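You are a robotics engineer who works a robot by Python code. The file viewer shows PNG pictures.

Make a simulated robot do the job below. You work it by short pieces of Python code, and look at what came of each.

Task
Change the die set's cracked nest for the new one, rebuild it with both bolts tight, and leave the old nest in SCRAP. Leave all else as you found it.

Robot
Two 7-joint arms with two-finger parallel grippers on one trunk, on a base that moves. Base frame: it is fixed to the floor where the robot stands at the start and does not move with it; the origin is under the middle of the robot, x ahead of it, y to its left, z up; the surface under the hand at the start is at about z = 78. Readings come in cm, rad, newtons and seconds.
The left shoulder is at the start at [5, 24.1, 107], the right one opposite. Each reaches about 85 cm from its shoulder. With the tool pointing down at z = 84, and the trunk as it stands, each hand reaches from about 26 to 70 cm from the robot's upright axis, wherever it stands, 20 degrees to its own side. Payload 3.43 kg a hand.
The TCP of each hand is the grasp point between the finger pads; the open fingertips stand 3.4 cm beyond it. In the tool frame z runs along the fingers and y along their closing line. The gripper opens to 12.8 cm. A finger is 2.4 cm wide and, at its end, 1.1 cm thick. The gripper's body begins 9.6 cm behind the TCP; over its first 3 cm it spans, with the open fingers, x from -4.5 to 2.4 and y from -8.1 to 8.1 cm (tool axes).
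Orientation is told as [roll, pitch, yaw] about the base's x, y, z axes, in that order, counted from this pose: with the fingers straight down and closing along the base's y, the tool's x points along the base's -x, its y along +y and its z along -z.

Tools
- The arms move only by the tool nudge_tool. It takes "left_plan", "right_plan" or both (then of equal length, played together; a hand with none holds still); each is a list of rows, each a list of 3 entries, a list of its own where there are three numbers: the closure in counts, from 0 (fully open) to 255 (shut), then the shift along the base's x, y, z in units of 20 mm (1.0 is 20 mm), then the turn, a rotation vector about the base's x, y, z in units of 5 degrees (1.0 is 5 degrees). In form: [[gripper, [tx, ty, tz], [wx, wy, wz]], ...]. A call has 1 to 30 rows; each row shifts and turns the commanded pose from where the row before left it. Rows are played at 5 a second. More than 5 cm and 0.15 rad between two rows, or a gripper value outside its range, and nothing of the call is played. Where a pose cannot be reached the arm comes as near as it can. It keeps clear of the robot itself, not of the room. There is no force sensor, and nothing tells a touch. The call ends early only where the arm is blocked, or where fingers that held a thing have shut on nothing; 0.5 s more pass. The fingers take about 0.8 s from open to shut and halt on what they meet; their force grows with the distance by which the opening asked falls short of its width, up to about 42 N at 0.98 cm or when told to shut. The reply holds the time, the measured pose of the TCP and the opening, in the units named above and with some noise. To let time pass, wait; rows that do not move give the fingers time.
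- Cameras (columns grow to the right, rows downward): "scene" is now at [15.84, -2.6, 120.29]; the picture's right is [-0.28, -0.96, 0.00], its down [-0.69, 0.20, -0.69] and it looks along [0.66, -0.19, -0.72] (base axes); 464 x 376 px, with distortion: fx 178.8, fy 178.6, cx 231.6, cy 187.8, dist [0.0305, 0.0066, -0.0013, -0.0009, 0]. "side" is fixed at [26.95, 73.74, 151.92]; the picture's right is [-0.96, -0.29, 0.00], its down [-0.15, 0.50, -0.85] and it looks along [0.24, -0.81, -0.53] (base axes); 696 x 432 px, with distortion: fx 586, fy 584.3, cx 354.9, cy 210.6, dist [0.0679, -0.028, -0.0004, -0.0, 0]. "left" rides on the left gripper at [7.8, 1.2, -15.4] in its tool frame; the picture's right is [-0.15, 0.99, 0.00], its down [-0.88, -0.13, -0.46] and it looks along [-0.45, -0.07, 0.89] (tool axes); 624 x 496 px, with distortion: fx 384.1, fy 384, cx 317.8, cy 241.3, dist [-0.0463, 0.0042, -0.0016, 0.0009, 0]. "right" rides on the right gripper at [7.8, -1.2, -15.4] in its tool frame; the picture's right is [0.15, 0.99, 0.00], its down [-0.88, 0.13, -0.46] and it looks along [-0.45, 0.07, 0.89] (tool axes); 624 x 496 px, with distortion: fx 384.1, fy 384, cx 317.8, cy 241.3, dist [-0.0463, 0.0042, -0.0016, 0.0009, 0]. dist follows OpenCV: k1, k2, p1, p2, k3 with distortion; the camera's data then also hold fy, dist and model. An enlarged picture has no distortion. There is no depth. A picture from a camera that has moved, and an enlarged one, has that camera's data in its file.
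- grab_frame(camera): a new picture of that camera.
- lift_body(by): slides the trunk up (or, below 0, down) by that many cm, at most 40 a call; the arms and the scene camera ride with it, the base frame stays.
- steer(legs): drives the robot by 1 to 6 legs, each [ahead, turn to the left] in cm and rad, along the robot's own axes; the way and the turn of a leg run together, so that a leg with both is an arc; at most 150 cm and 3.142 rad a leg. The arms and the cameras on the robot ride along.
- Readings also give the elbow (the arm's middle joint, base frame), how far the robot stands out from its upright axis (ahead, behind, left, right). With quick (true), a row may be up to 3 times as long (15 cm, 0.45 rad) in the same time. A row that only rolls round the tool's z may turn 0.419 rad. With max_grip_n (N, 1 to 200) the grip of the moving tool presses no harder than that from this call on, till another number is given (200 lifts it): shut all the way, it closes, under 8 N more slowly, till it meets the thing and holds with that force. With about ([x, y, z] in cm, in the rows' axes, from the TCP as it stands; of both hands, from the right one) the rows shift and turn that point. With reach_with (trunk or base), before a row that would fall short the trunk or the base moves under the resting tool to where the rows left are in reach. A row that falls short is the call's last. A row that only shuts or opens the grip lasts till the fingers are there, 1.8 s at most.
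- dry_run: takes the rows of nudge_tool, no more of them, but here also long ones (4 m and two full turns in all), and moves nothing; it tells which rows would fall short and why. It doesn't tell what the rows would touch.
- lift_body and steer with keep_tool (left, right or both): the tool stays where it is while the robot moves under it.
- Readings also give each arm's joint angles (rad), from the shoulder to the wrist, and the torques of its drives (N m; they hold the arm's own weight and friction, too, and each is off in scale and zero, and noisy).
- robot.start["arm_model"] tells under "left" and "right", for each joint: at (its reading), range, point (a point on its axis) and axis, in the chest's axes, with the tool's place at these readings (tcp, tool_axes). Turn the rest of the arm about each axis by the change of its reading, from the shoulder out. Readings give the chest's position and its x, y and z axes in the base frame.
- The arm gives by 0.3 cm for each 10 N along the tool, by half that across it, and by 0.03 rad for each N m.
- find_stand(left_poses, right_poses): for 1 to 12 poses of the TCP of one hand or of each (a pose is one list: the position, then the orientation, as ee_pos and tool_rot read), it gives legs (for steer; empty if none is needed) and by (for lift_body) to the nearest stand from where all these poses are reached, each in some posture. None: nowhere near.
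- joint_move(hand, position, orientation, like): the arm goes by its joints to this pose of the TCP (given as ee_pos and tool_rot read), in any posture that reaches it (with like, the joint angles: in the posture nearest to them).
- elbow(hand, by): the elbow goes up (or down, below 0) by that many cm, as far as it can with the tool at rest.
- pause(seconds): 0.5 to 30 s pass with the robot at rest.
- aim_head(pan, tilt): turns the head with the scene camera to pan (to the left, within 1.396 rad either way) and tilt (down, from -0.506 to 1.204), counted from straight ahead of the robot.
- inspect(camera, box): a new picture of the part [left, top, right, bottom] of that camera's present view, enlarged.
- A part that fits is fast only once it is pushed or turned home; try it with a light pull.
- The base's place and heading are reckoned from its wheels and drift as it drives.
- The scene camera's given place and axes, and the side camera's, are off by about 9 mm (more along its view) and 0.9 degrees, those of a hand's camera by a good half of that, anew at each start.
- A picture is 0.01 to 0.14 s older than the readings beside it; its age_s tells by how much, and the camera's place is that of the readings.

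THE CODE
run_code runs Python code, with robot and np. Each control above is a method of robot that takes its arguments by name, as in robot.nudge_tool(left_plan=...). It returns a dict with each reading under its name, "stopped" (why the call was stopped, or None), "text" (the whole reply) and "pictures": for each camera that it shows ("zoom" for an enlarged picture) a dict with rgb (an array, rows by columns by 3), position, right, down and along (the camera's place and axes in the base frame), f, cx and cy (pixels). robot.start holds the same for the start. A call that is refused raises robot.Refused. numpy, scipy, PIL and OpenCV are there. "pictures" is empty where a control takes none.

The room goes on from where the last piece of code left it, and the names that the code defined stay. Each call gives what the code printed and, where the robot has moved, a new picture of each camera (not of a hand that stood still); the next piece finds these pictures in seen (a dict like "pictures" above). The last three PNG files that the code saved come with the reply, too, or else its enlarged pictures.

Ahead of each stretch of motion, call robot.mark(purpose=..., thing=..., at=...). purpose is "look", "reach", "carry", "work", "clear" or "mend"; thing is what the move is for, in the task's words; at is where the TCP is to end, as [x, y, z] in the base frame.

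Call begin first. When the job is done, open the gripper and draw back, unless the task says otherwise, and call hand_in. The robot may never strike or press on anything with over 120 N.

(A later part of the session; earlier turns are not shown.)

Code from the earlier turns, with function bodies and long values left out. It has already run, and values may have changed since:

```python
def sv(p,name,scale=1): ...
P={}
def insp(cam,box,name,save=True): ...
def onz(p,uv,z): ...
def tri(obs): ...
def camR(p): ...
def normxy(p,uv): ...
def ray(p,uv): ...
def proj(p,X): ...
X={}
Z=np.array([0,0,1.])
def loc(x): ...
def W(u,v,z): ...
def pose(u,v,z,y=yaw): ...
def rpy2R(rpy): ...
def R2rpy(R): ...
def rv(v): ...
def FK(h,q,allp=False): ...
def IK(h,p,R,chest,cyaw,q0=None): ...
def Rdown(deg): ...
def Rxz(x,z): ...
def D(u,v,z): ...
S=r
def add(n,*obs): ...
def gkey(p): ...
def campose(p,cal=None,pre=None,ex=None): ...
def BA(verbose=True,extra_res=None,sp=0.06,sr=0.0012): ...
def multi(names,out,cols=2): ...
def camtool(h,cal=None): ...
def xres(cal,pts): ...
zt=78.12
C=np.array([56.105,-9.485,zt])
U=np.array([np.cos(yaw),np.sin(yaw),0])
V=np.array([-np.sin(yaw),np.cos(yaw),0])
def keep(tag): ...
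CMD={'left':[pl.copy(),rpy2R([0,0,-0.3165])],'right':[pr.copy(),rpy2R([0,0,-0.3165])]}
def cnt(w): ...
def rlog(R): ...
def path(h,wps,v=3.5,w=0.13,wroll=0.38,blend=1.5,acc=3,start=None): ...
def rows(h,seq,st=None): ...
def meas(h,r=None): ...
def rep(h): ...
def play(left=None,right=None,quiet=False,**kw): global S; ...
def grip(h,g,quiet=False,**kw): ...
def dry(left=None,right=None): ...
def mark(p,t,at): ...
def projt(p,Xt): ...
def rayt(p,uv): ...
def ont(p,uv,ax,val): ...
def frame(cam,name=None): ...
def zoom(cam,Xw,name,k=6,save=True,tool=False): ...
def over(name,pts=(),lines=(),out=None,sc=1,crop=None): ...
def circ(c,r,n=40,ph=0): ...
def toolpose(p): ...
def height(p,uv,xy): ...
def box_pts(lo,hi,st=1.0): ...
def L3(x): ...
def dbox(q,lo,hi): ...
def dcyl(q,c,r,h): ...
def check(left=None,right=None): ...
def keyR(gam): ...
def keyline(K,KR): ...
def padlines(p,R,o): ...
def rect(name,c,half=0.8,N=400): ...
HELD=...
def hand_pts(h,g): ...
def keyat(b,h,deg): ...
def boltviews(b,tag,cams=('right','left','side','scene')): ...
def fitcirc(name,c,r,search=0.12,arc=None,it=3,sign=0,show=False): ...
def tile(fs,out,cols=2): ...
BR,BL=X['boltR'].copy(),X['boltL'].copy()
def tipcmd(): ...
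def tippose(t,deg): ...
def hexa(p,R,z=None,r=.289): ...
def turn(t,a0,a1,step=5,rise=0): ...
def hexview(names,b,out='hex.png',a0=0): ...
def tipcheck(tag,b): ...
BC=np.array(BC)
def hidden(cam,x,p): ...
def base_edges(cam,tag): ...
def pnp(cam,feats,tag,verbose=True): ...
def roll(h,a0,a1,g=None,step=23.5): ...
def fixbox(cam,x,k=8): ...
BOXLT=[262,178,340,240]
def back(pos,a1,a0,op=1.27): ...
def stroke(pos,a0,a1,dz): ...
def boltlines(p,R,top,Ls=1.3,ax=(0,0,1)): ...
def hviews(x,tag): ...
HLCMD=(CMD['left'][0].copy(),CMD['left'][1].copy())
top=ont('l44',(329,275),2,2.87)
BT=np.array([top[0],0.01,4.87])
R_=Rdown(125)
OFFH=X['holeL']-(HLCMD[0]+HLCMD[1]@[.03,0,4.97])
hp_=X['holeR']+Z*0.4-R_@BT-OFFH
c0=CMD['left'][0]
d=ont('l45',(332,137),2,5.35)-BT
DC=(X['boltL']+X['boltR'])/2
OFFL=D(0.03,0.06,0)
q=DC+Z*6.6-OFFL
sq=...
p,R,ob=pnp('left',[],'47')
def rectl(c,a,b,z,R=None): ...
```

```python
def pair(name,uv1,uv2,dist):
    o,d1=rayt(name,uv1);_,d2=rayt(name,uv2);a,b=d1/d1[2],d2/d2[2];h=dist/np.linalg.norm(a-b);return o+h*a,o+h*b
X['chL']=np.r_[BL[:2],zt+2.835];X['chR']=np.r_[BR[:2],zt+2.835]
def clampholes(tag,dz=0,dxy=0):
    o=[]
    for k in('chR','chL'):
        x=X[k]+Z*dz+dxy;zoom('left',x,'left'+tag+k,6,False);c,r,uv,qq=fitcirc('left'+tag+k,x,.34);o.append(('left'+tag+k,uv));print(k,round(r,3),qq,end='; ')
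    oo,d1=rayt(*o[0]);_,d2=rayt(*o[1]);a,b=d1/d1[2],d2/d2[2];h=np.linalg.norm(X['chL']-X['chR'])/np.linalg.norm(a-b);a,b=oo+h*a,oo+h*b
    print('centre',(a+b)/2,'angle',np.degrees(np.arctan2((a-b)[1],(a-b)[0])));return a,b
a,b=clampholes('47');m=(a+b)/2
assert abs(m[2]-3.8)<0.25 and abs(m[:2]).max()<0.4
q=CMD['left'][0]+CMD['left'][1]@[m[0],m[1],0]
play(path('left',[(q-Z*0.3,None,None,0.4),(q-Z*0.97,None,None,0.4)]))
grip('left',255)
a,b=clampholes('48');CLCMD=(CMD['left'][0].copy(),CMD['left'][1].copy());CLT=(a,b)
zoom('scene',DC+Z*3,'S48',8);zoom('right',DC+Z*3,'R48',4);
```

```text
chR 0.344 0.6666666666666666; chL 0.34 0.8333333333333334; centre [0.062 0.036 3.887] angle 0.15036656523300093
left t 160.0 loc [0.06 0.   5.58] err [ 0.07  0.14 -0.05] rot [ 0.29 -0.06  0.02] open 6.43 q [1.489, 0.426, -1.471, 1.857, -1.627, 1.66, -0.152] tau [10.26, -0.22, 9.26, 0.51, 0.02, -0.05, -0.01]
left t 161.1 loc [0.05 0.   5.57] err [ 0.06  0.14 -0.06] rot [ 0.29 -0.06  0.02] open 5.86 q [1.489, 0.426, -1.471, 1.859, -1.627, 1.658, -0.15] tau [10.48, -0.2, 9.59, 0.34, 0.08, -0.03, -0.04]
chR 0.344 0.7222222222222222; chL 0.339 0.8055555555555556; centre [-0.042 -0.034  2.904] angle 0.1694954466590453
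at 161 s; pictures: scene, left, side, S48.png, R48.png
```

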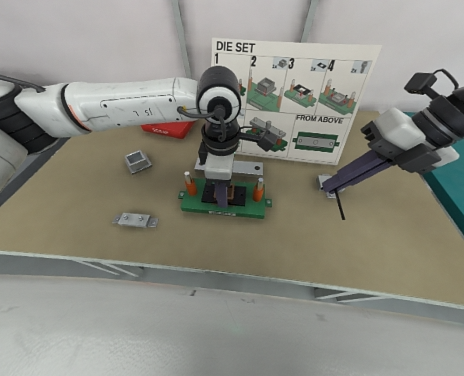

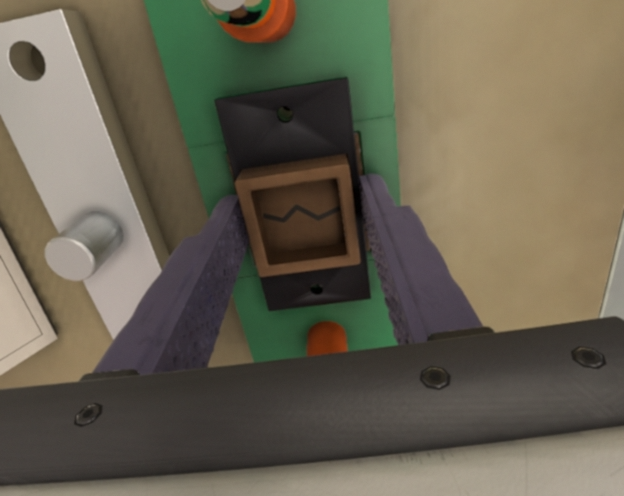

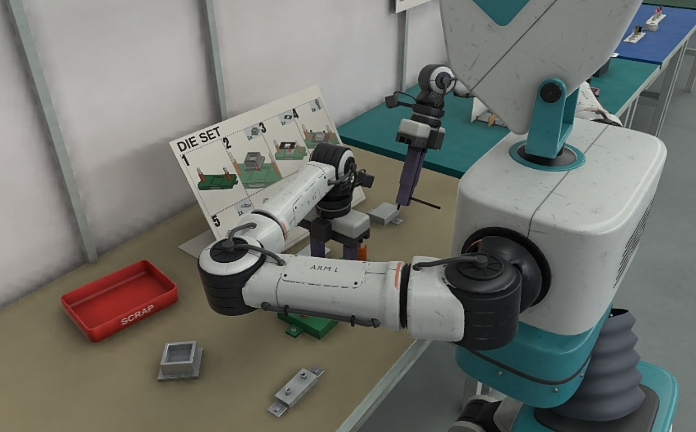

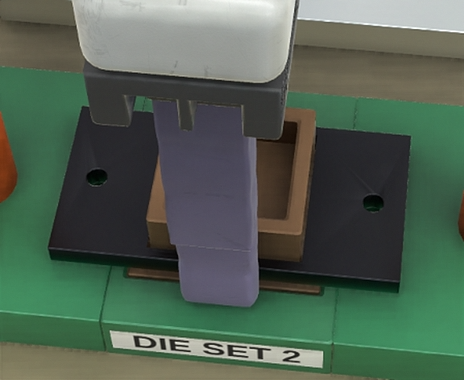

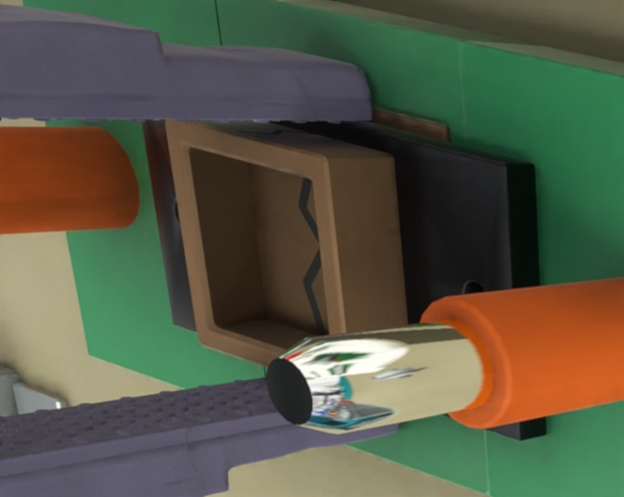

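```python
CLPOS=CLCMD[0]+D(-11,1.5,-2.17)
mark('carry','clamp plate',CLPOS)
play(path('left',[(CLCMD[0]+Z*3.3,None,None,0.6)]))
a,b=clampholes('49',3.3)
zoom('scene',DC+Z*4,'S49',6);zoom('right',DC+Z*4,'R49',3.5);zoom('left',DC+Z*6,'L49',1.8);
```

```text
left t 162.8 loc [0.01 0.1  8.89] err [ 0.02  0.24 -0.04] rot [ 0.29 -0.06  0.02] open 5.84 q [1.543, 0.419, -1.426, 1.85, -1.56, 1.71, -0.147] tau [11.74, -0.37, 10.93, 0.02, 0.08, 0.07, -0.06]
chR 0.349 0.75; chL 0.346 0.6666666666666666; centre [-0.042 -0.031  2.92 ] angle 0.1643680524044896
at 163 s; pictures: scene, left, side, S49.png, R49.png, L49.png
```

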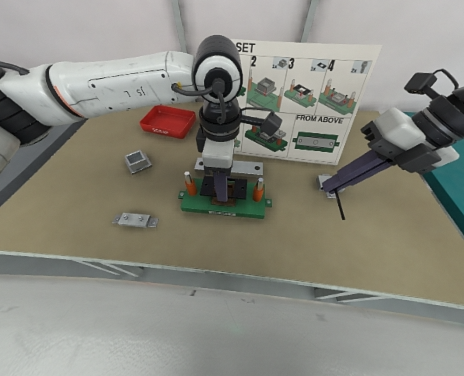

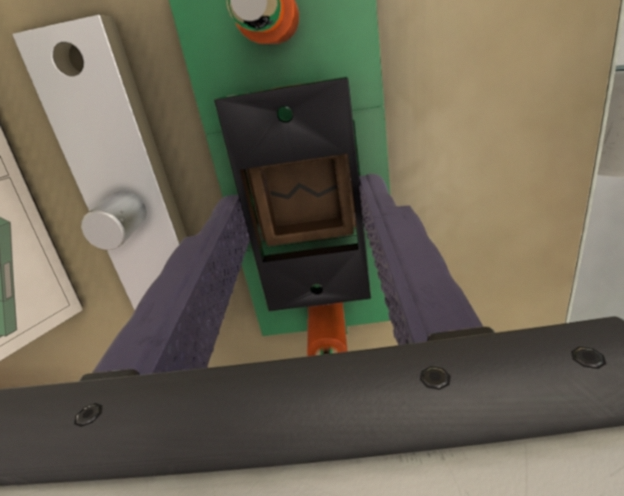

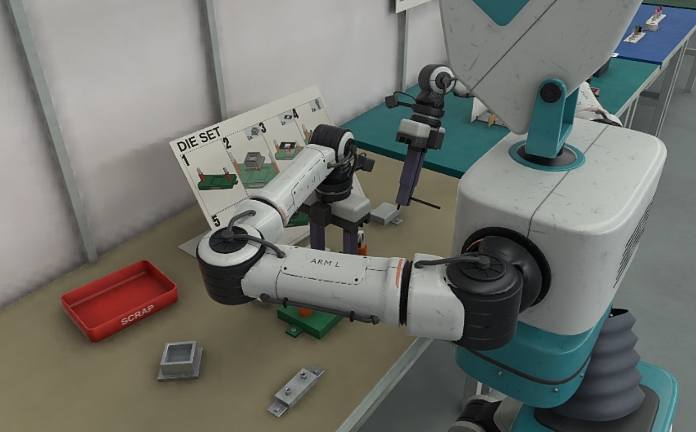

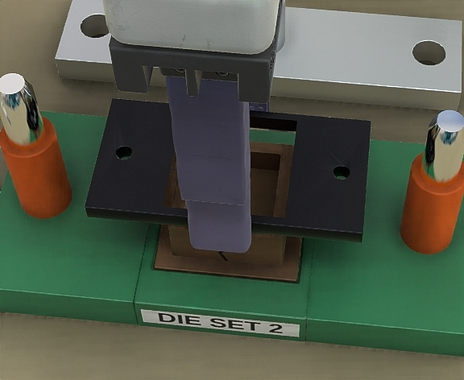

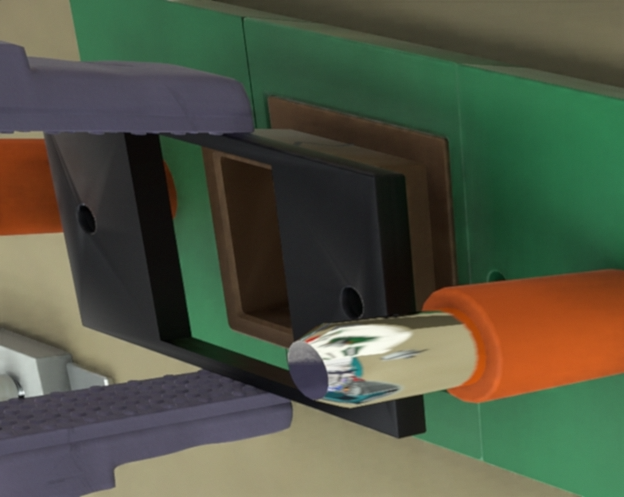

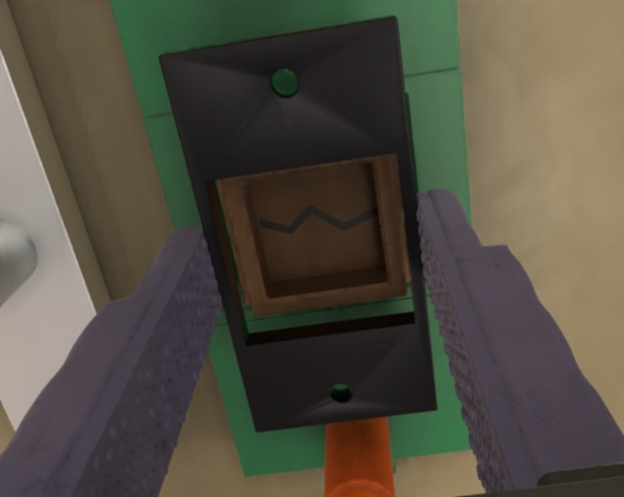

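```python
sq=path('left',[(CLCMD[0]+D(-7,0,3.3),None,None,2.5),(CLPOS+Z*3.6,None,None,2.5),(CLPOS+Z*.9,None,None,2),(CLPOS,None,None,0.45)]);dry(sq)
play(sq)
a,b=clampholes('50',-2.17,D(-11,1.5,0))
zoom('scene',CLPOS-Z*3,'S50',5)
insp('scene',[132,95,205,148],'S50t');insp('side',[50,250,190,350],'D50t');
```

```text
10 rows: every row is in reach
left t 165.1 loc [-10.9    1.61   3.51] err [0.11 0.24 0.05] rot [0.17 0.34 0.02] open 5.84 q [1.428, 0.497, -1.508, 2.258, -1.667, 1.648, 0.176] tau [8.88, -0.62, 8.79, 0.91, 0.0, -0.05, 0.01]
chR 0.3 0.6111111111111112; chL 0.341 0.8333333333333334; centre [ 0.037 -0.009  2.788] angle 0.3133889335845741
at 165 s; pictures: scene, left, side, S50.png, S50t.png, D50t.png
```

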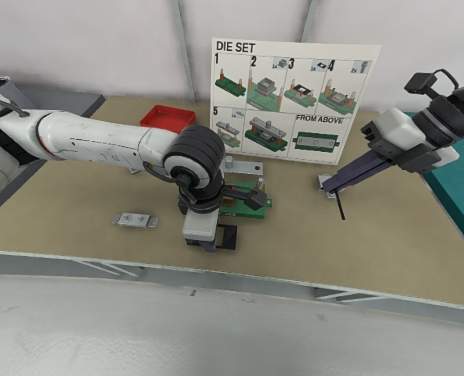

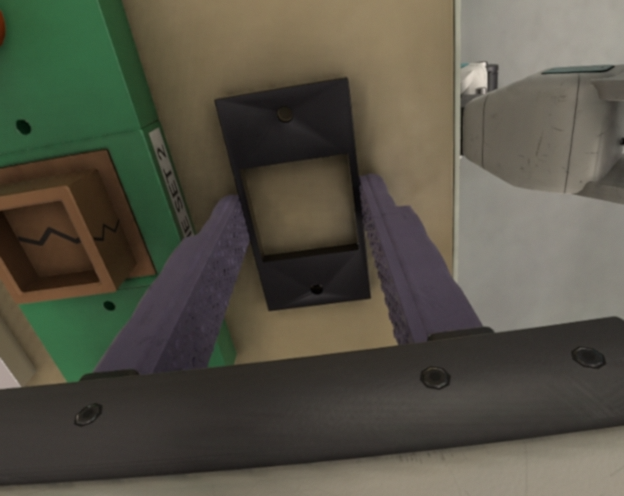

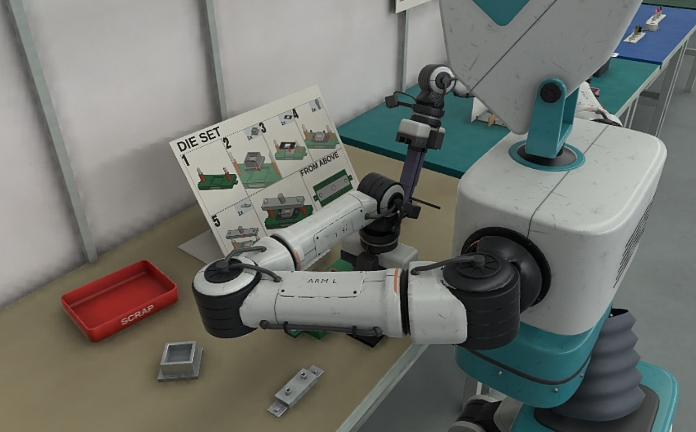

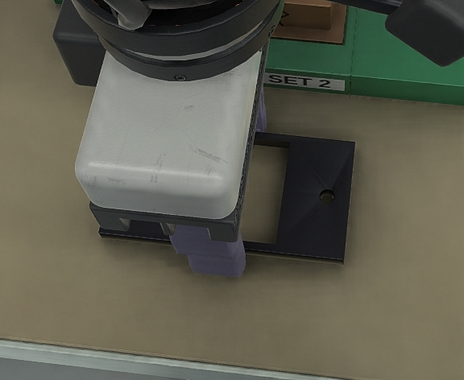

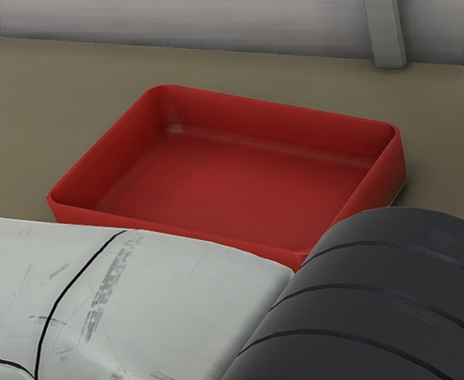

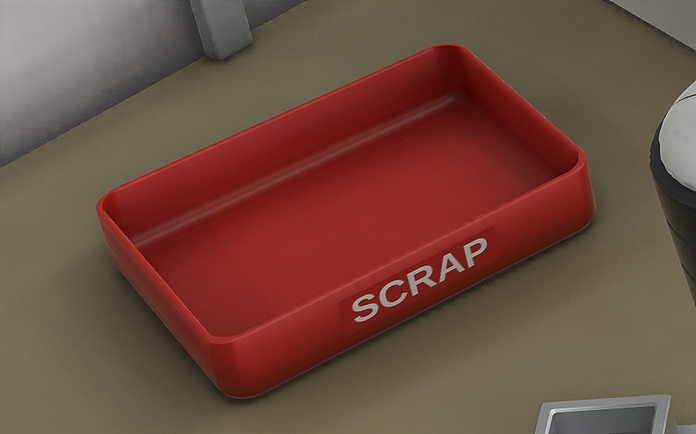

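```python
mark('clear','clamp plate',CLPOS)
grip('left',cnt(6.7))
TC=[tri([('D50t',a),('S50t',b)]) for a,b in(((222,343),(48,200)),((587,160),(312,253)),((450,43),(398,125)),((97,205),(157,85)))]
for x,e in TC: print(loc(x),e)
TC=np.array([x for x,e in TC]);tc=TC.mean(0);dl=L3(TC[0]+TC[3]-TC[1]-TC[2]+C)[0];tang=np.degrees(np.arctan2(-dl[0],dl[1]));print(loc(tc),tang)
def Rlean(deg,tilt): R=Rdown(deg);return rv(-R[:,1]*np.radians(tilt))@R
RN=Rlean(90,14);print(RN[:,2]@V)
onp=DC+Z*2.8-OFFL-RN[:,2]*3.4
sq1=path('left',[(CLPOS+Z*3,None,None,1.5),(CLPOS+Z*5.8+U*2,rv(.3*rlog(RN@Rdown(90).T))@Rdown(90),None),(onp+Z*3.2,RN,cnt(6.2),3),(onp,None,None,1.0)]);check(sq1)
RS=Rlean(tang,14);Tu=-Rdown(tang)[:,0]
sc=np.r_[tc[:2],zt]-Tu*1.0-V*1.0;scp=sc+Z*(1.53+0.25)-RS[:,2]*3.4
print(IK('left',scp,RS,np.array(S['chest position']),-.3165))
HELD['left']=(box_pts([-3.2,-3.2,-1.55],[3.2,3.2,1.55])@(RN.T@Rdown(90)).T)+[0,0,3.4]
sq2=path('left',[(onp+Z*1.5,None,None,0.6),(onp+Z*10.8,Rlean(80,14),None,3),(onp+Z*11+D(9,11,0),Rlean(40,14),None),(scp+Z*6,RS,None),(scp+Z*1,None,None,2),(scp,None,None,0.5)],start=(onp,RN,255));check(sq2[4:]);NH=HELD.pop('left')
dry(sq1+sq2)
```

```text
left t 165.9 loc [-10.91   1.59   3.52] err [0.1  0.23 0.06] rot [ 0.06  0.23 -0.09] open 6.64 q [1.428, 0.499, -1.508, 2.258, -1.667, 1.648, 0.175] tau [8.95, -0.05, 8.17, 0.69, 0.04, 0.01, -0.02]
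[26.58 33.98  3.29] [0.03, 0.03]
[23.67 17.96  3.31] [0.03, 0.03]
[35.66 15.94  3.43] [0.08, 0.08]
[38.66 31.94  3.21] [0.08, 0.08]
[31.14 24.95  3.31] -10.47165861421349
0.2419218955996677
clear 11 {'lf-table': (0.58, 0), 'lf-base': (0.46, 10), 'hands': (5.09, 8), 'lf-nest': (0.59, 8)}
(array([ 1.3 ,  0.26, -0.5 ,  0.6 , -2.54,  1.57,  3.  ]), 0.0)
clear 21 {'hands': (6.2, 0), 'lf-pins': (2.17, 3), 'lf-table': (0.23, 20)}
36 rows: left hand would fall short: row 26, 27, 28, 29, 30 (row 26: joint 7 at its end (1 is at the shoulder); short by 1.5 cm and 0.035 rad; another posture of the arm reaches the last pose; with reach_with the robot looks for a place from which the rows are in reach)
at 166 s; pictures: scene, left, side
```

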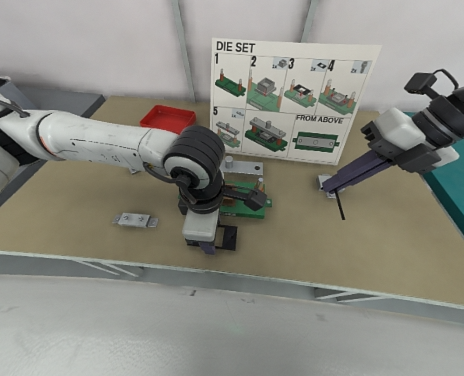

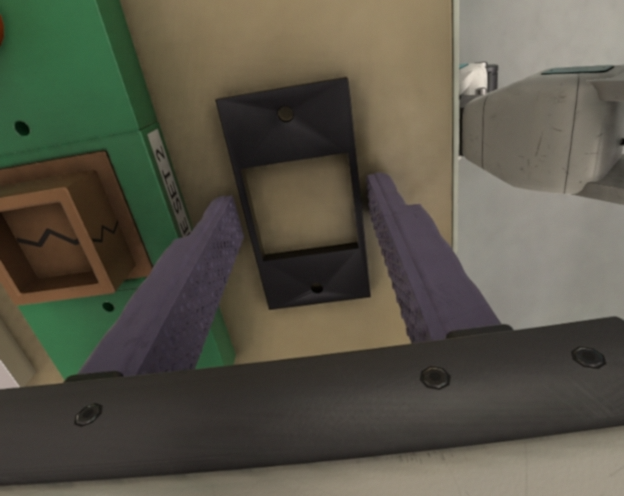

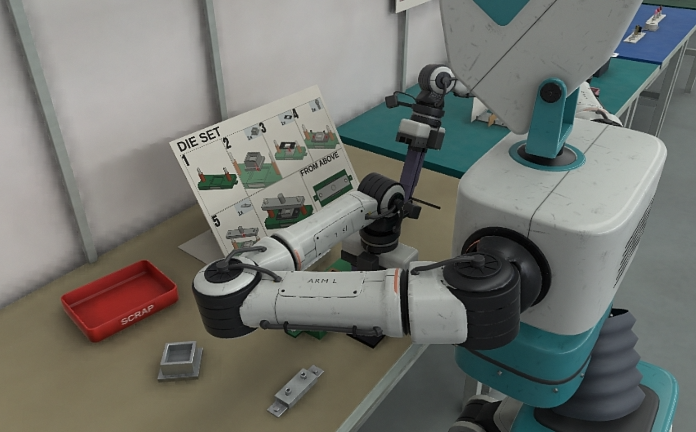

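```python
TL=17;RN=Rlean(90,TL);onp=DC+Z*2.85-OFFL-RN[:,2]*3.4
sq1=path('left',[(CLPOS+Z*3,None,None,1.5),(CLPOS+Z*6.2+U*2,rv(.3*rlog(RN@Rdown(90).T))@Rdown(90),None),(onp+Z*3.8,RN,cnt(6.2),3),(onp,None,None,1.0)]);check(sq1)
RS=Rlean(12,TL);sc=np.r_[tc[:2],zt]-Tu*0.6-Rdown(tang)[:,1]*1.0;scp=sc+Z*(1.58+0.3)-RS[:,2]*3.4
NH=(box_pts([-3.2,-3.2,-1.55],[3.2,3.2,1.58])@(RN.T@Rdown(90)).T)+[0,0,3.4]
def toscrap(o): return path('left',[(o+Z*1.5,None,None,0.6),(o+Z*10.8,Rlean(80,TL),None,3),(o+Z*11+D(9,11,0),Rlean(45,TL),None),(scp+Z*6,RS,None),(scp+Z*1,None,None,2)],start=(o,RN,255))
sq2=toscrap(onp);HELD['left']=NH;check(sq2[4:]);HELD.pop('left')
r=robot.dry_run(left_plan=rows('left',[sq1[-1]]+sq2+[(scp,RS,255)]));print(r['text'])
if 'every row' in r['text']:
    mark('reach','cracked nest',onp);play(sq1)
    zoom('left',DC+Z*3.5,'L51',2);zoom('right',DC+Z*3,'R51',4)
    over('L51',[],[projt('L51',(rectl(DC,2.47,2.47,4.38)-onp-OFFL)@RN)])
```

```text
clear 12 {'lf-table': (0.56, 0), 'lf-base': (0.45, 11), 'hands': (4.03, 8), 'lf-nest': (0.59, 9)}
clear 18 {'hands': (5.17, 0), 'lf-pins': (2.13, 3), 'lf-table': (1.3, 17)}
every row is in reach
left t 168.6 loc [ 0.17 -0.8   6.18] err [0.14 0.27 0.08] rot [-0.04  0.11 -0.29] open 6.24 q [1.74, 0.168, -1.761, 1.672, -1.449, 1.689, -0.106] tau [10.7, 0.21, 8.85, -0.46, -0.02, 0.21, 0.01]
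at 169 s; pictures: scene, left, side, R51.png, L51.png
```

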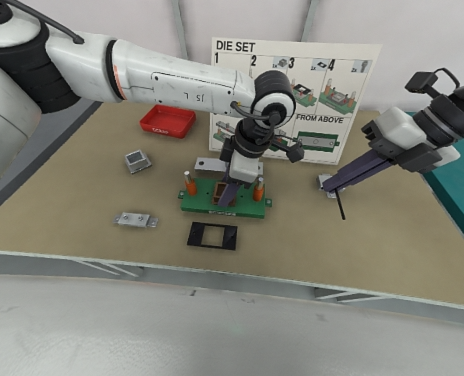

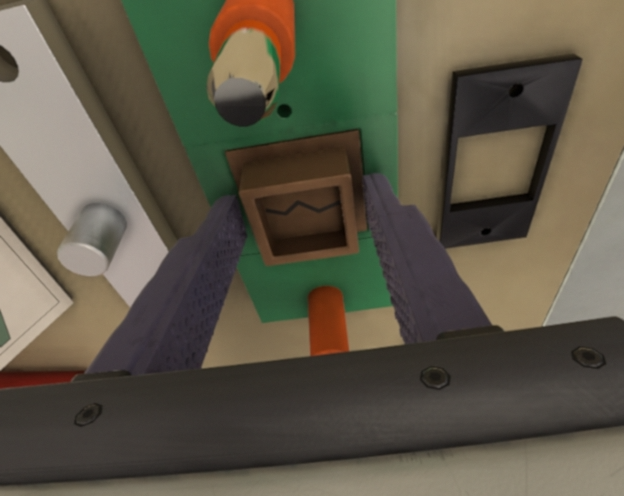

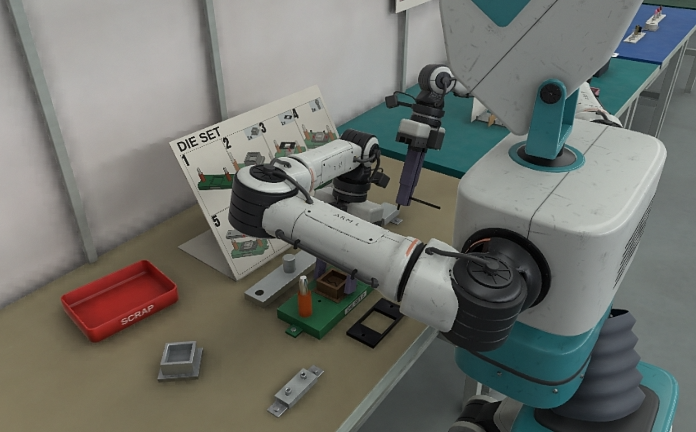

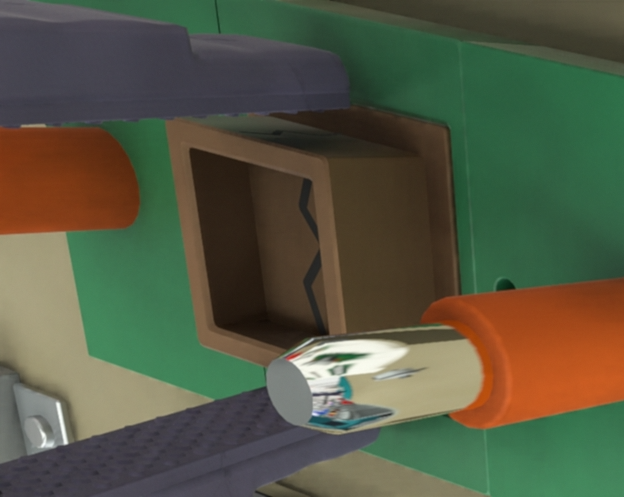

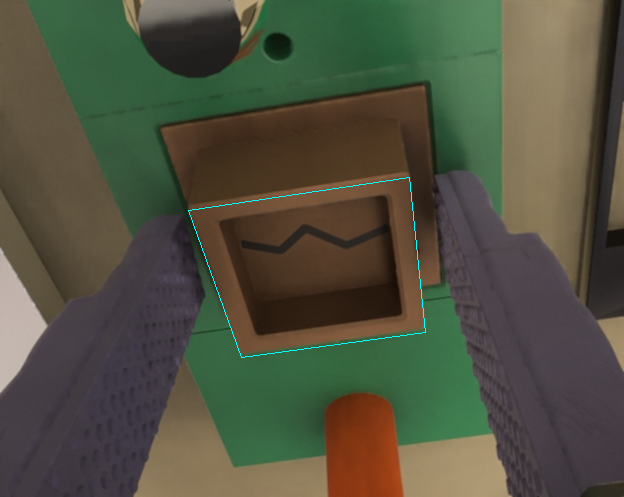

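```python
grip('left',255);assert 4.6<S['left_opening']<5.3
mark('carry','cracked nest',scp)
play(sq2)
zoom('left',sc+Z*2,'L52',1.5);zoom('side',sc+Z*2,'D52',4);zoom('scene',DC+Z*2,'S52',8);
```

```text
left t 169.8 loc [ 0.18 -0.81  6.18] err [0.16 0.26 0.08] rot [0.13 0.05 0.21] open 4.98 q [1.74, 0.168, -1.761, 1.67, -1.447, 1.691, -0.099] tau [10.7, 0.26, 8.85, -0.61, 0.03, 0.25, -0.03]
left t 175.4 loc [29.45 24.09  6.14] err [0.05 0.21 0.01] rot [ 0.23 -0.03 -0.18] open 4.98 q [1.627, 0.44, -1.733, 0.756, -1.588, 1.255, -2.604] tau [17.19, -0.93, 8.42, -0.76, -0.16, -0.45, -0.03]
at 175 s; pictures: scene, left, side, L52.png, D52.png, S52.png
```

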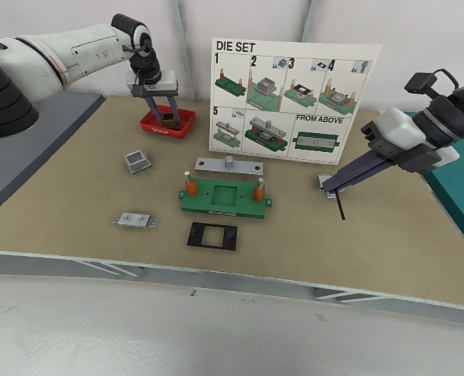

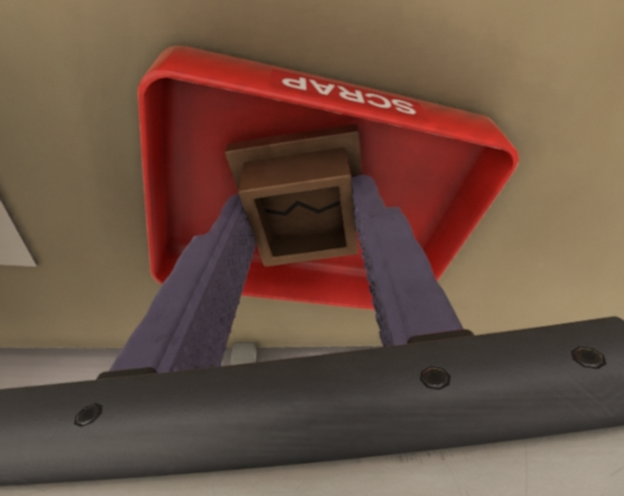

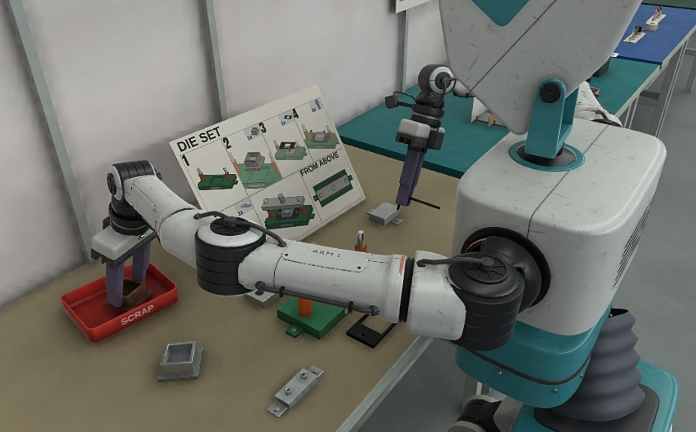

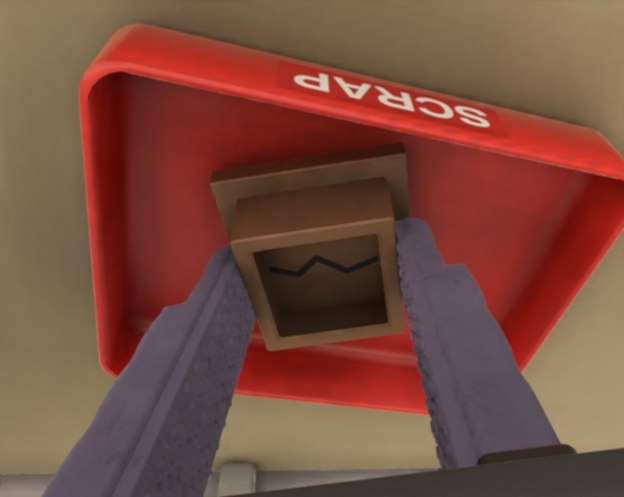

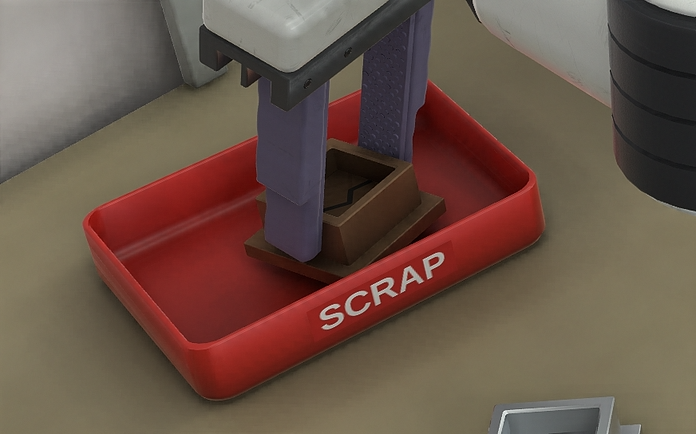

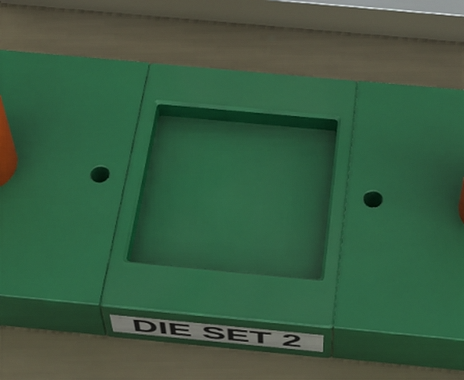

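```python
play(path('left',[(scp-Z*0.05,None,None,0.45)]))
mark('clear','cracked nest',scp);grip('left',cnt(6.3))
zoom('side',sc+Z*2,'D53',4)
print('pocket',[loc(onz(P['S52'],uv,BC[0][2])) for uv in((157,101),(339,119),(324,280),(127,261),(100,174),(373,199))])
NC=(X['nFb']+X['nFd']+X['nTa']+X['nTc']+X['nTb']+X['nTd'])/6;NC[2]=zt
e=(X['nFd']-X['nFa'])+(X['nTd']-X['nTa'])+(X['nTc']-X['nTb'])+np.cross((X['nFa']-X['nFb'])+(X['nTa']-X['nTb'])+(X['nTd']-X['nTc']),Z);NA=np.degrees(np.arctan2(e@V,e@U));print(loc(NC),NA)
nnp=NC+Z*(1.2+3.4)-OFFL
sq=path('left',[(scp+Z*5,None,None,2),(nnp+Z*5+U*3,Rdown(NA-3),cnt(6.3),3.2),(nnp+Z*2.8,Rdown(NA),None,2),(nnp+Z*0.8,None,None,1.0)])
mark('reach','new nest',nnp);play(sq)
zoom('left',NC+Z*2.3,'L54',2.5);zoom('side',NC+Z*2,'D54',5)
over('L54',[],[projt('L54',[[i*2.48,j*2.48,5.4-3.06] for i,j in((1,1),(1,-1),(-1,-1),(-1,1),(1,1))]),projt('L54',[[i*3.17,j*3.17,5.4-.67] for i,j in((1,1),(1,-1),(-1,-1),(-1,1),(1,1))])])
```

```text
left t 176.5 loc [29.59 23.92  5.01] err [ 0.19  0.05 -0.07] rot [ 0.23 -0.03 -0.18] open 4.98 q [1.609, 0.431, -1.735, 0.742, -1.592, 1.239, -2.606] tau [16.52, -0.74, 8.29, -0.76, -0.15, -0.54, -0.05]
left t 178.0 loc [29.58 24.01  4.98] err [ 0.18  0.14 -0.1 ] rot [ 0.23 -0.03 -0.18] open 6.27 q [1.606, 0.431, -1.735, 0.742, -1.592, 1.236, -2.606] tau [13.94, -0.68, 6.3, -0.56, -0.11, -0.29, -0.02]
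pocket [array([3.36, 3.19, 2.01]), array([ 3.26, -3.31,  2.01]), array([-3.22, -3.38,  2.01]), array([-3.2 ,  3.13,  2.01]), array([0.08, 4.63, 2.01]), array([ 0.07, -4.74,  2.01])]
[10.19 28.94  0.  ] 40.9238997828267
left t 181.2 loc [10.31 29.14  5.21] err [ 0.15  0.26 -0.19] rot [ 0.16 -0.01  0.05] open 6.27 q [1.712, 0.97, -1.772, 1.524, -1.489, 1.492, -1.892] tau [10.07, -0.72, 9.32, 0.03, -0.01, -0.03, -0.01]
at 181 s; pictures: scene, left, side, D53.png, D54.png, L54.png
```

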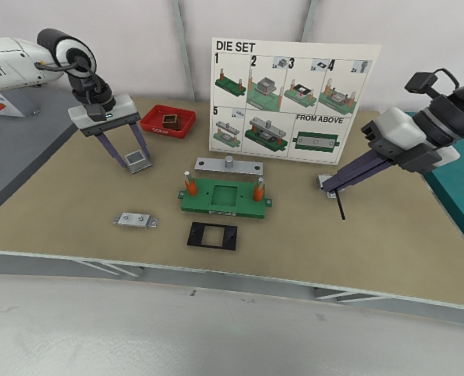

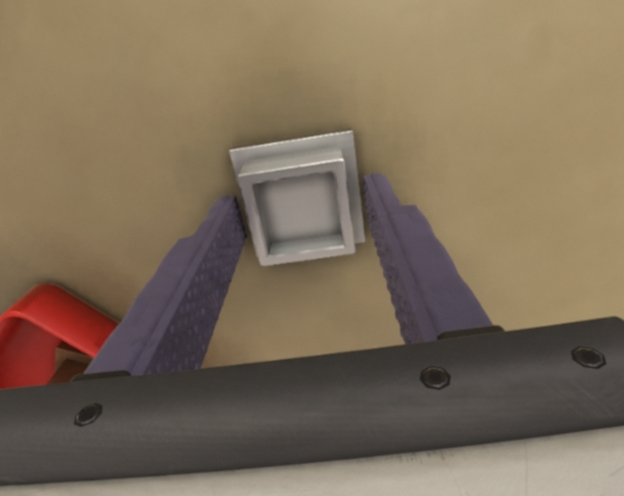

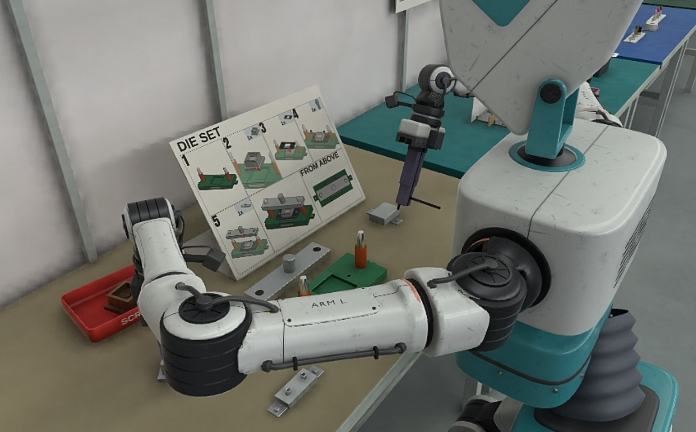

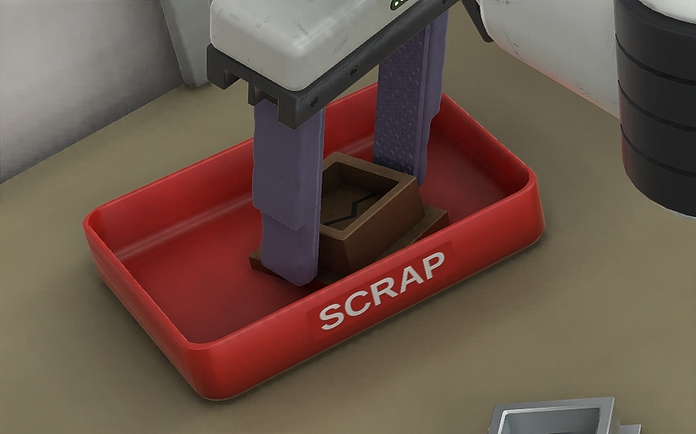

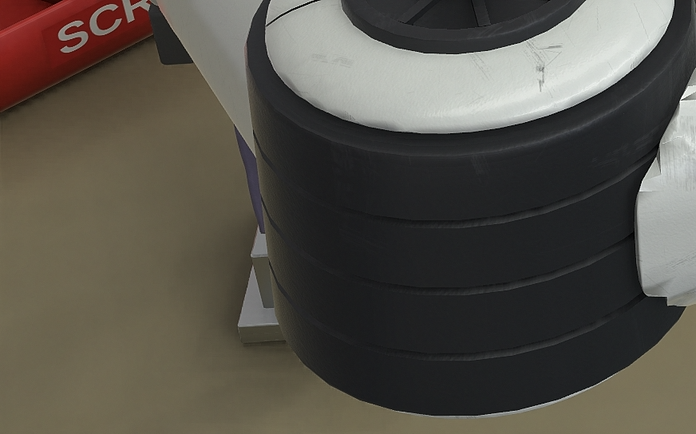

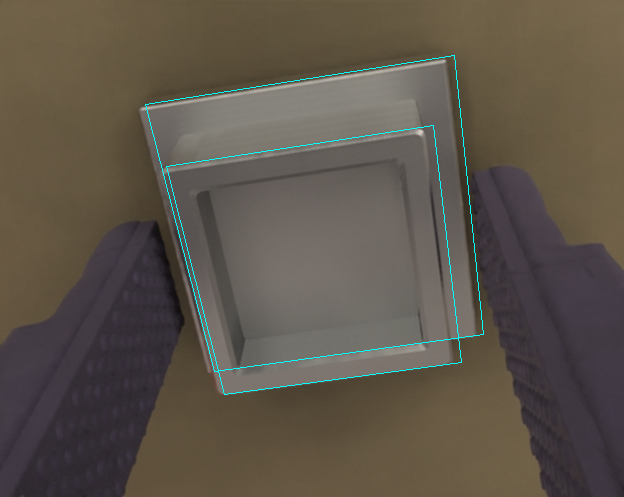

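```python
q=CMD['left'][0]+CMD['left'][1]@[-0.03,-0.14,0.8]
play(path('left',[(q,None,None,0.5)]))
grip('left',255);assert 4.6<S['left_opening']<5.3
NBOX=[205,115,400,270];insp('left',NBOX,'L55')
HELD['left']=np.r_[box_pts([-3.2,-3.2,3.9],[3.2,3.2,4.65]),box_pts([-2.5,-2.5,1.5],[2.5,2.5,3.9])]
hv=np.r_[CLCMD[0][:2],zt+2.01+0.45+4.65]+D(0.03,0.04,0)
sq=path('left',[(q+Z*1.2,None,None,0.8),(q+Z*6.2-V*4,Rdown(48),None,3),(W(8,9,10.8),Rdown(75),None),(W(4,1,10.6),Rdown(88),None,3),(hv+Z*2,Rdown(90),None,2),(hv,None,None,0.7)]);check(sq[3:])
```

```text
left t 182.2 loc [10.55 28.99  4.52] err [ 0.28  0.2  -0.08] rot [ 0.16 -0.01  0.05] open 6.27 q [1.696, 0.962, -1.775, 1.513, -1.496, 1.477, -1.894] tau [10.2, -1.25, 9.29, -0.24, 0.02, 0.0, -0.04]
left t 183.4 loc [10.52 29.02  4.52] err [ 0.24  0.23 -0.08] rot [0.2  0.03 0.05] open 4.96 q [1.696, 0.962, -1.775, 1.513, -1.496, 1.478, -1.894] tau [10.32, -1.91, 10.11, 0.38, 0.39, -0.34, -0.02]
clear 15 {'hands': (10.62, 12), 'lf-pins': (1.74, 7), 'lf-nest': (-1.96, 14), 'lf-plate': (2.32, 7), 'lf-base': (0.41, 14), 'lf-table': (2.46, 14)}
at 183 s; pictures: scene, left, side, L55.png
```

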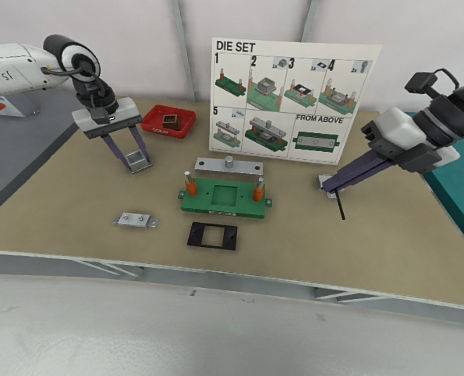

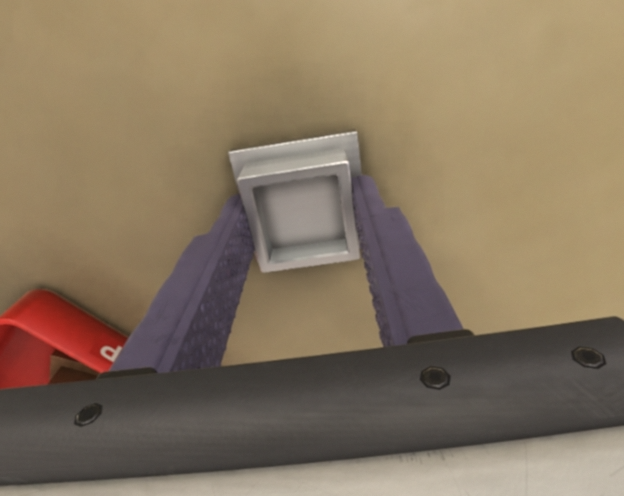

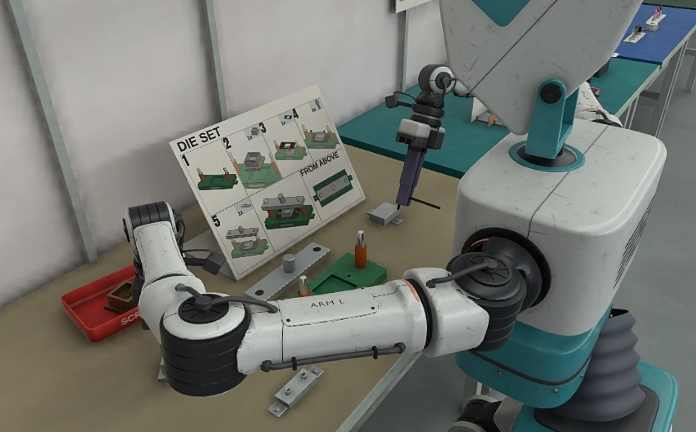

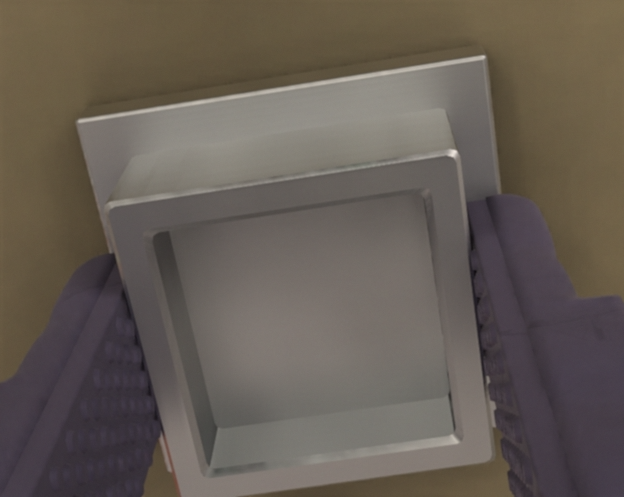

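```python
mark('carry','new nest',hv-Z*1.15)
play(sq)
insp('left',[195,85,405,252],'L56');zoom('scene',DC+Z*2.5,'S56',8);zoom('right',DC+Z*2.5,'R56',4);
```

```text
left t 187.4 loc [0.21 0.1  7.  ] err [ 0.19  0.2  -0.11] rot [0.17 0.4  0.02] open 4.96 q [1.778, 0.414, -1.754, 1.845, -1.407, 1.429, -0.176] tau [11.79, 0.3, 11.36, -0.88, 0.02, -0.06, -0.04]
at 187 s; pictures: scene, left, side, L56.png, S56.png, R56.png
```

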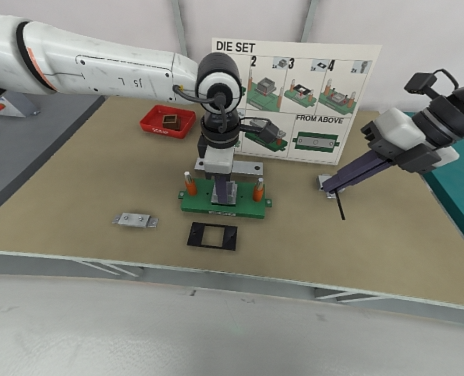

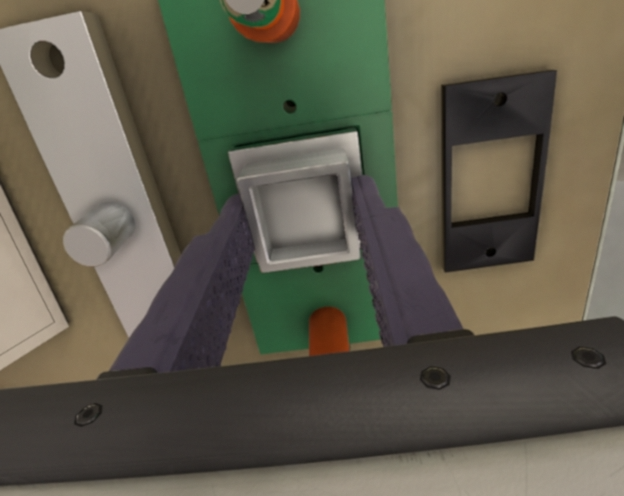

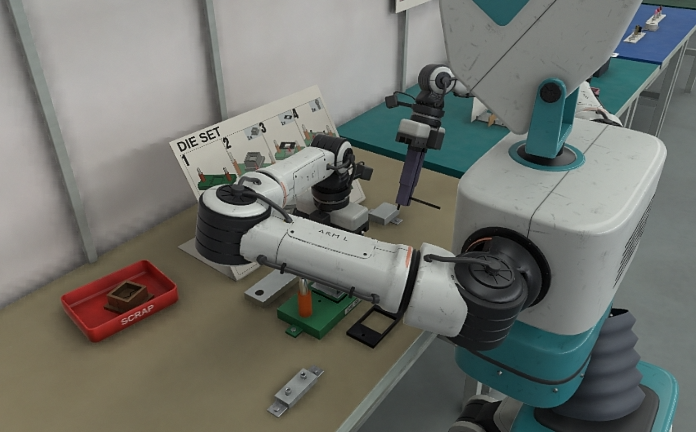

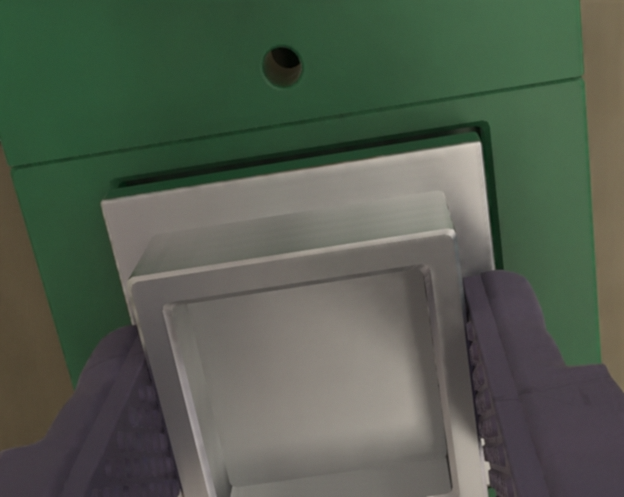

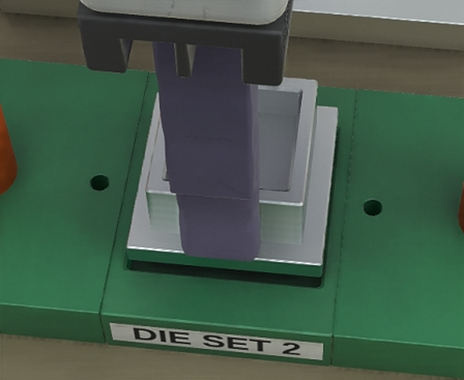

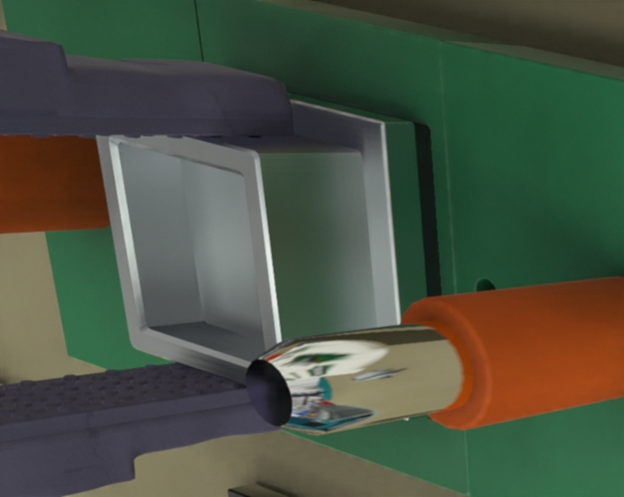

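```python
a,b=pair('L56',(12,167),(582,77),9.89);print('seam',a,b);zb_=a[2]
pk=[ont('L56',uv,2,zb_) for uv in((111,180),(490,120),(283,66.5))];print('pocket',pk)
fa,fb=pair('L56',(101,201),(481,141),6.34);print('flange',fa,fb)
print('scene pocket',[loc(onz(P['S56'],uv,zt+2.01)) for uv in((126,270),(323.5,288.5),(99.5,183),(372.5,207.5))])
print('scene flange',[loc(onz(P['S56'],uv,zt+2.01+zb_-fa[2])) for uv in((125,247),(323.5,264),(337,108))])
```

```text
seam [ 3.764 -4.862  5.146] [3.745 5.028 5.146]
pocket [array([ 3.282, -3.223,  5.146]), array([3.283, 3.426, 5.146]), array([4.678, 0.092, 5.146])]
flange [ 3.191 -3.19   4.005] [3.196 3.15  4.005]
scene pocket [array([-3.22,  3.15,  2.01]), array([-3.22, -3.37,  2.01]), array([0.06, 4.64, 2.01]), array([ 0.07, -4.73,  2.01])]
scene flange [array([-3.02,  3.11,  3.15]), array([-2.97, -3.32,  3.15]), array([ 3.27, -3.21,  3.15])]
at 187 s; pictures: none, as the robot has not moved
```

```python
q=CMD['left'][0]+CMD['left'][1]@[-0.025,0.105,0]
play(path('left',[(q-Z*0.1,None,None,0.15),(q-Z*1.35,None,None,0.3)]))
insp('left',[195,85,405,252],'L57');zoom('scene',DC+Z*2.5,'S57',8);zoom('right',DC+Z*3,'R57',4)
for n in('S57','R57'): over(n,[],[proj(n,rectl(DC,2.47,2.47,4.38))])
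```

```text
left t 188.9 loc [ 0.14 -0.01  6.03] err [0.22 0.06 0.27] rot [-0.    0.11  0.08] open 4.96 q [1.763, 0.417, -1.768, 1.855, -1.433, 1.412, -0.168] tau [10.47, -0.46, 10.26, -0.53, 0.03, -0.19, 0.01]
at 189 s; pictures: scene, left, side, L57.png, S57.png, R57.png
```

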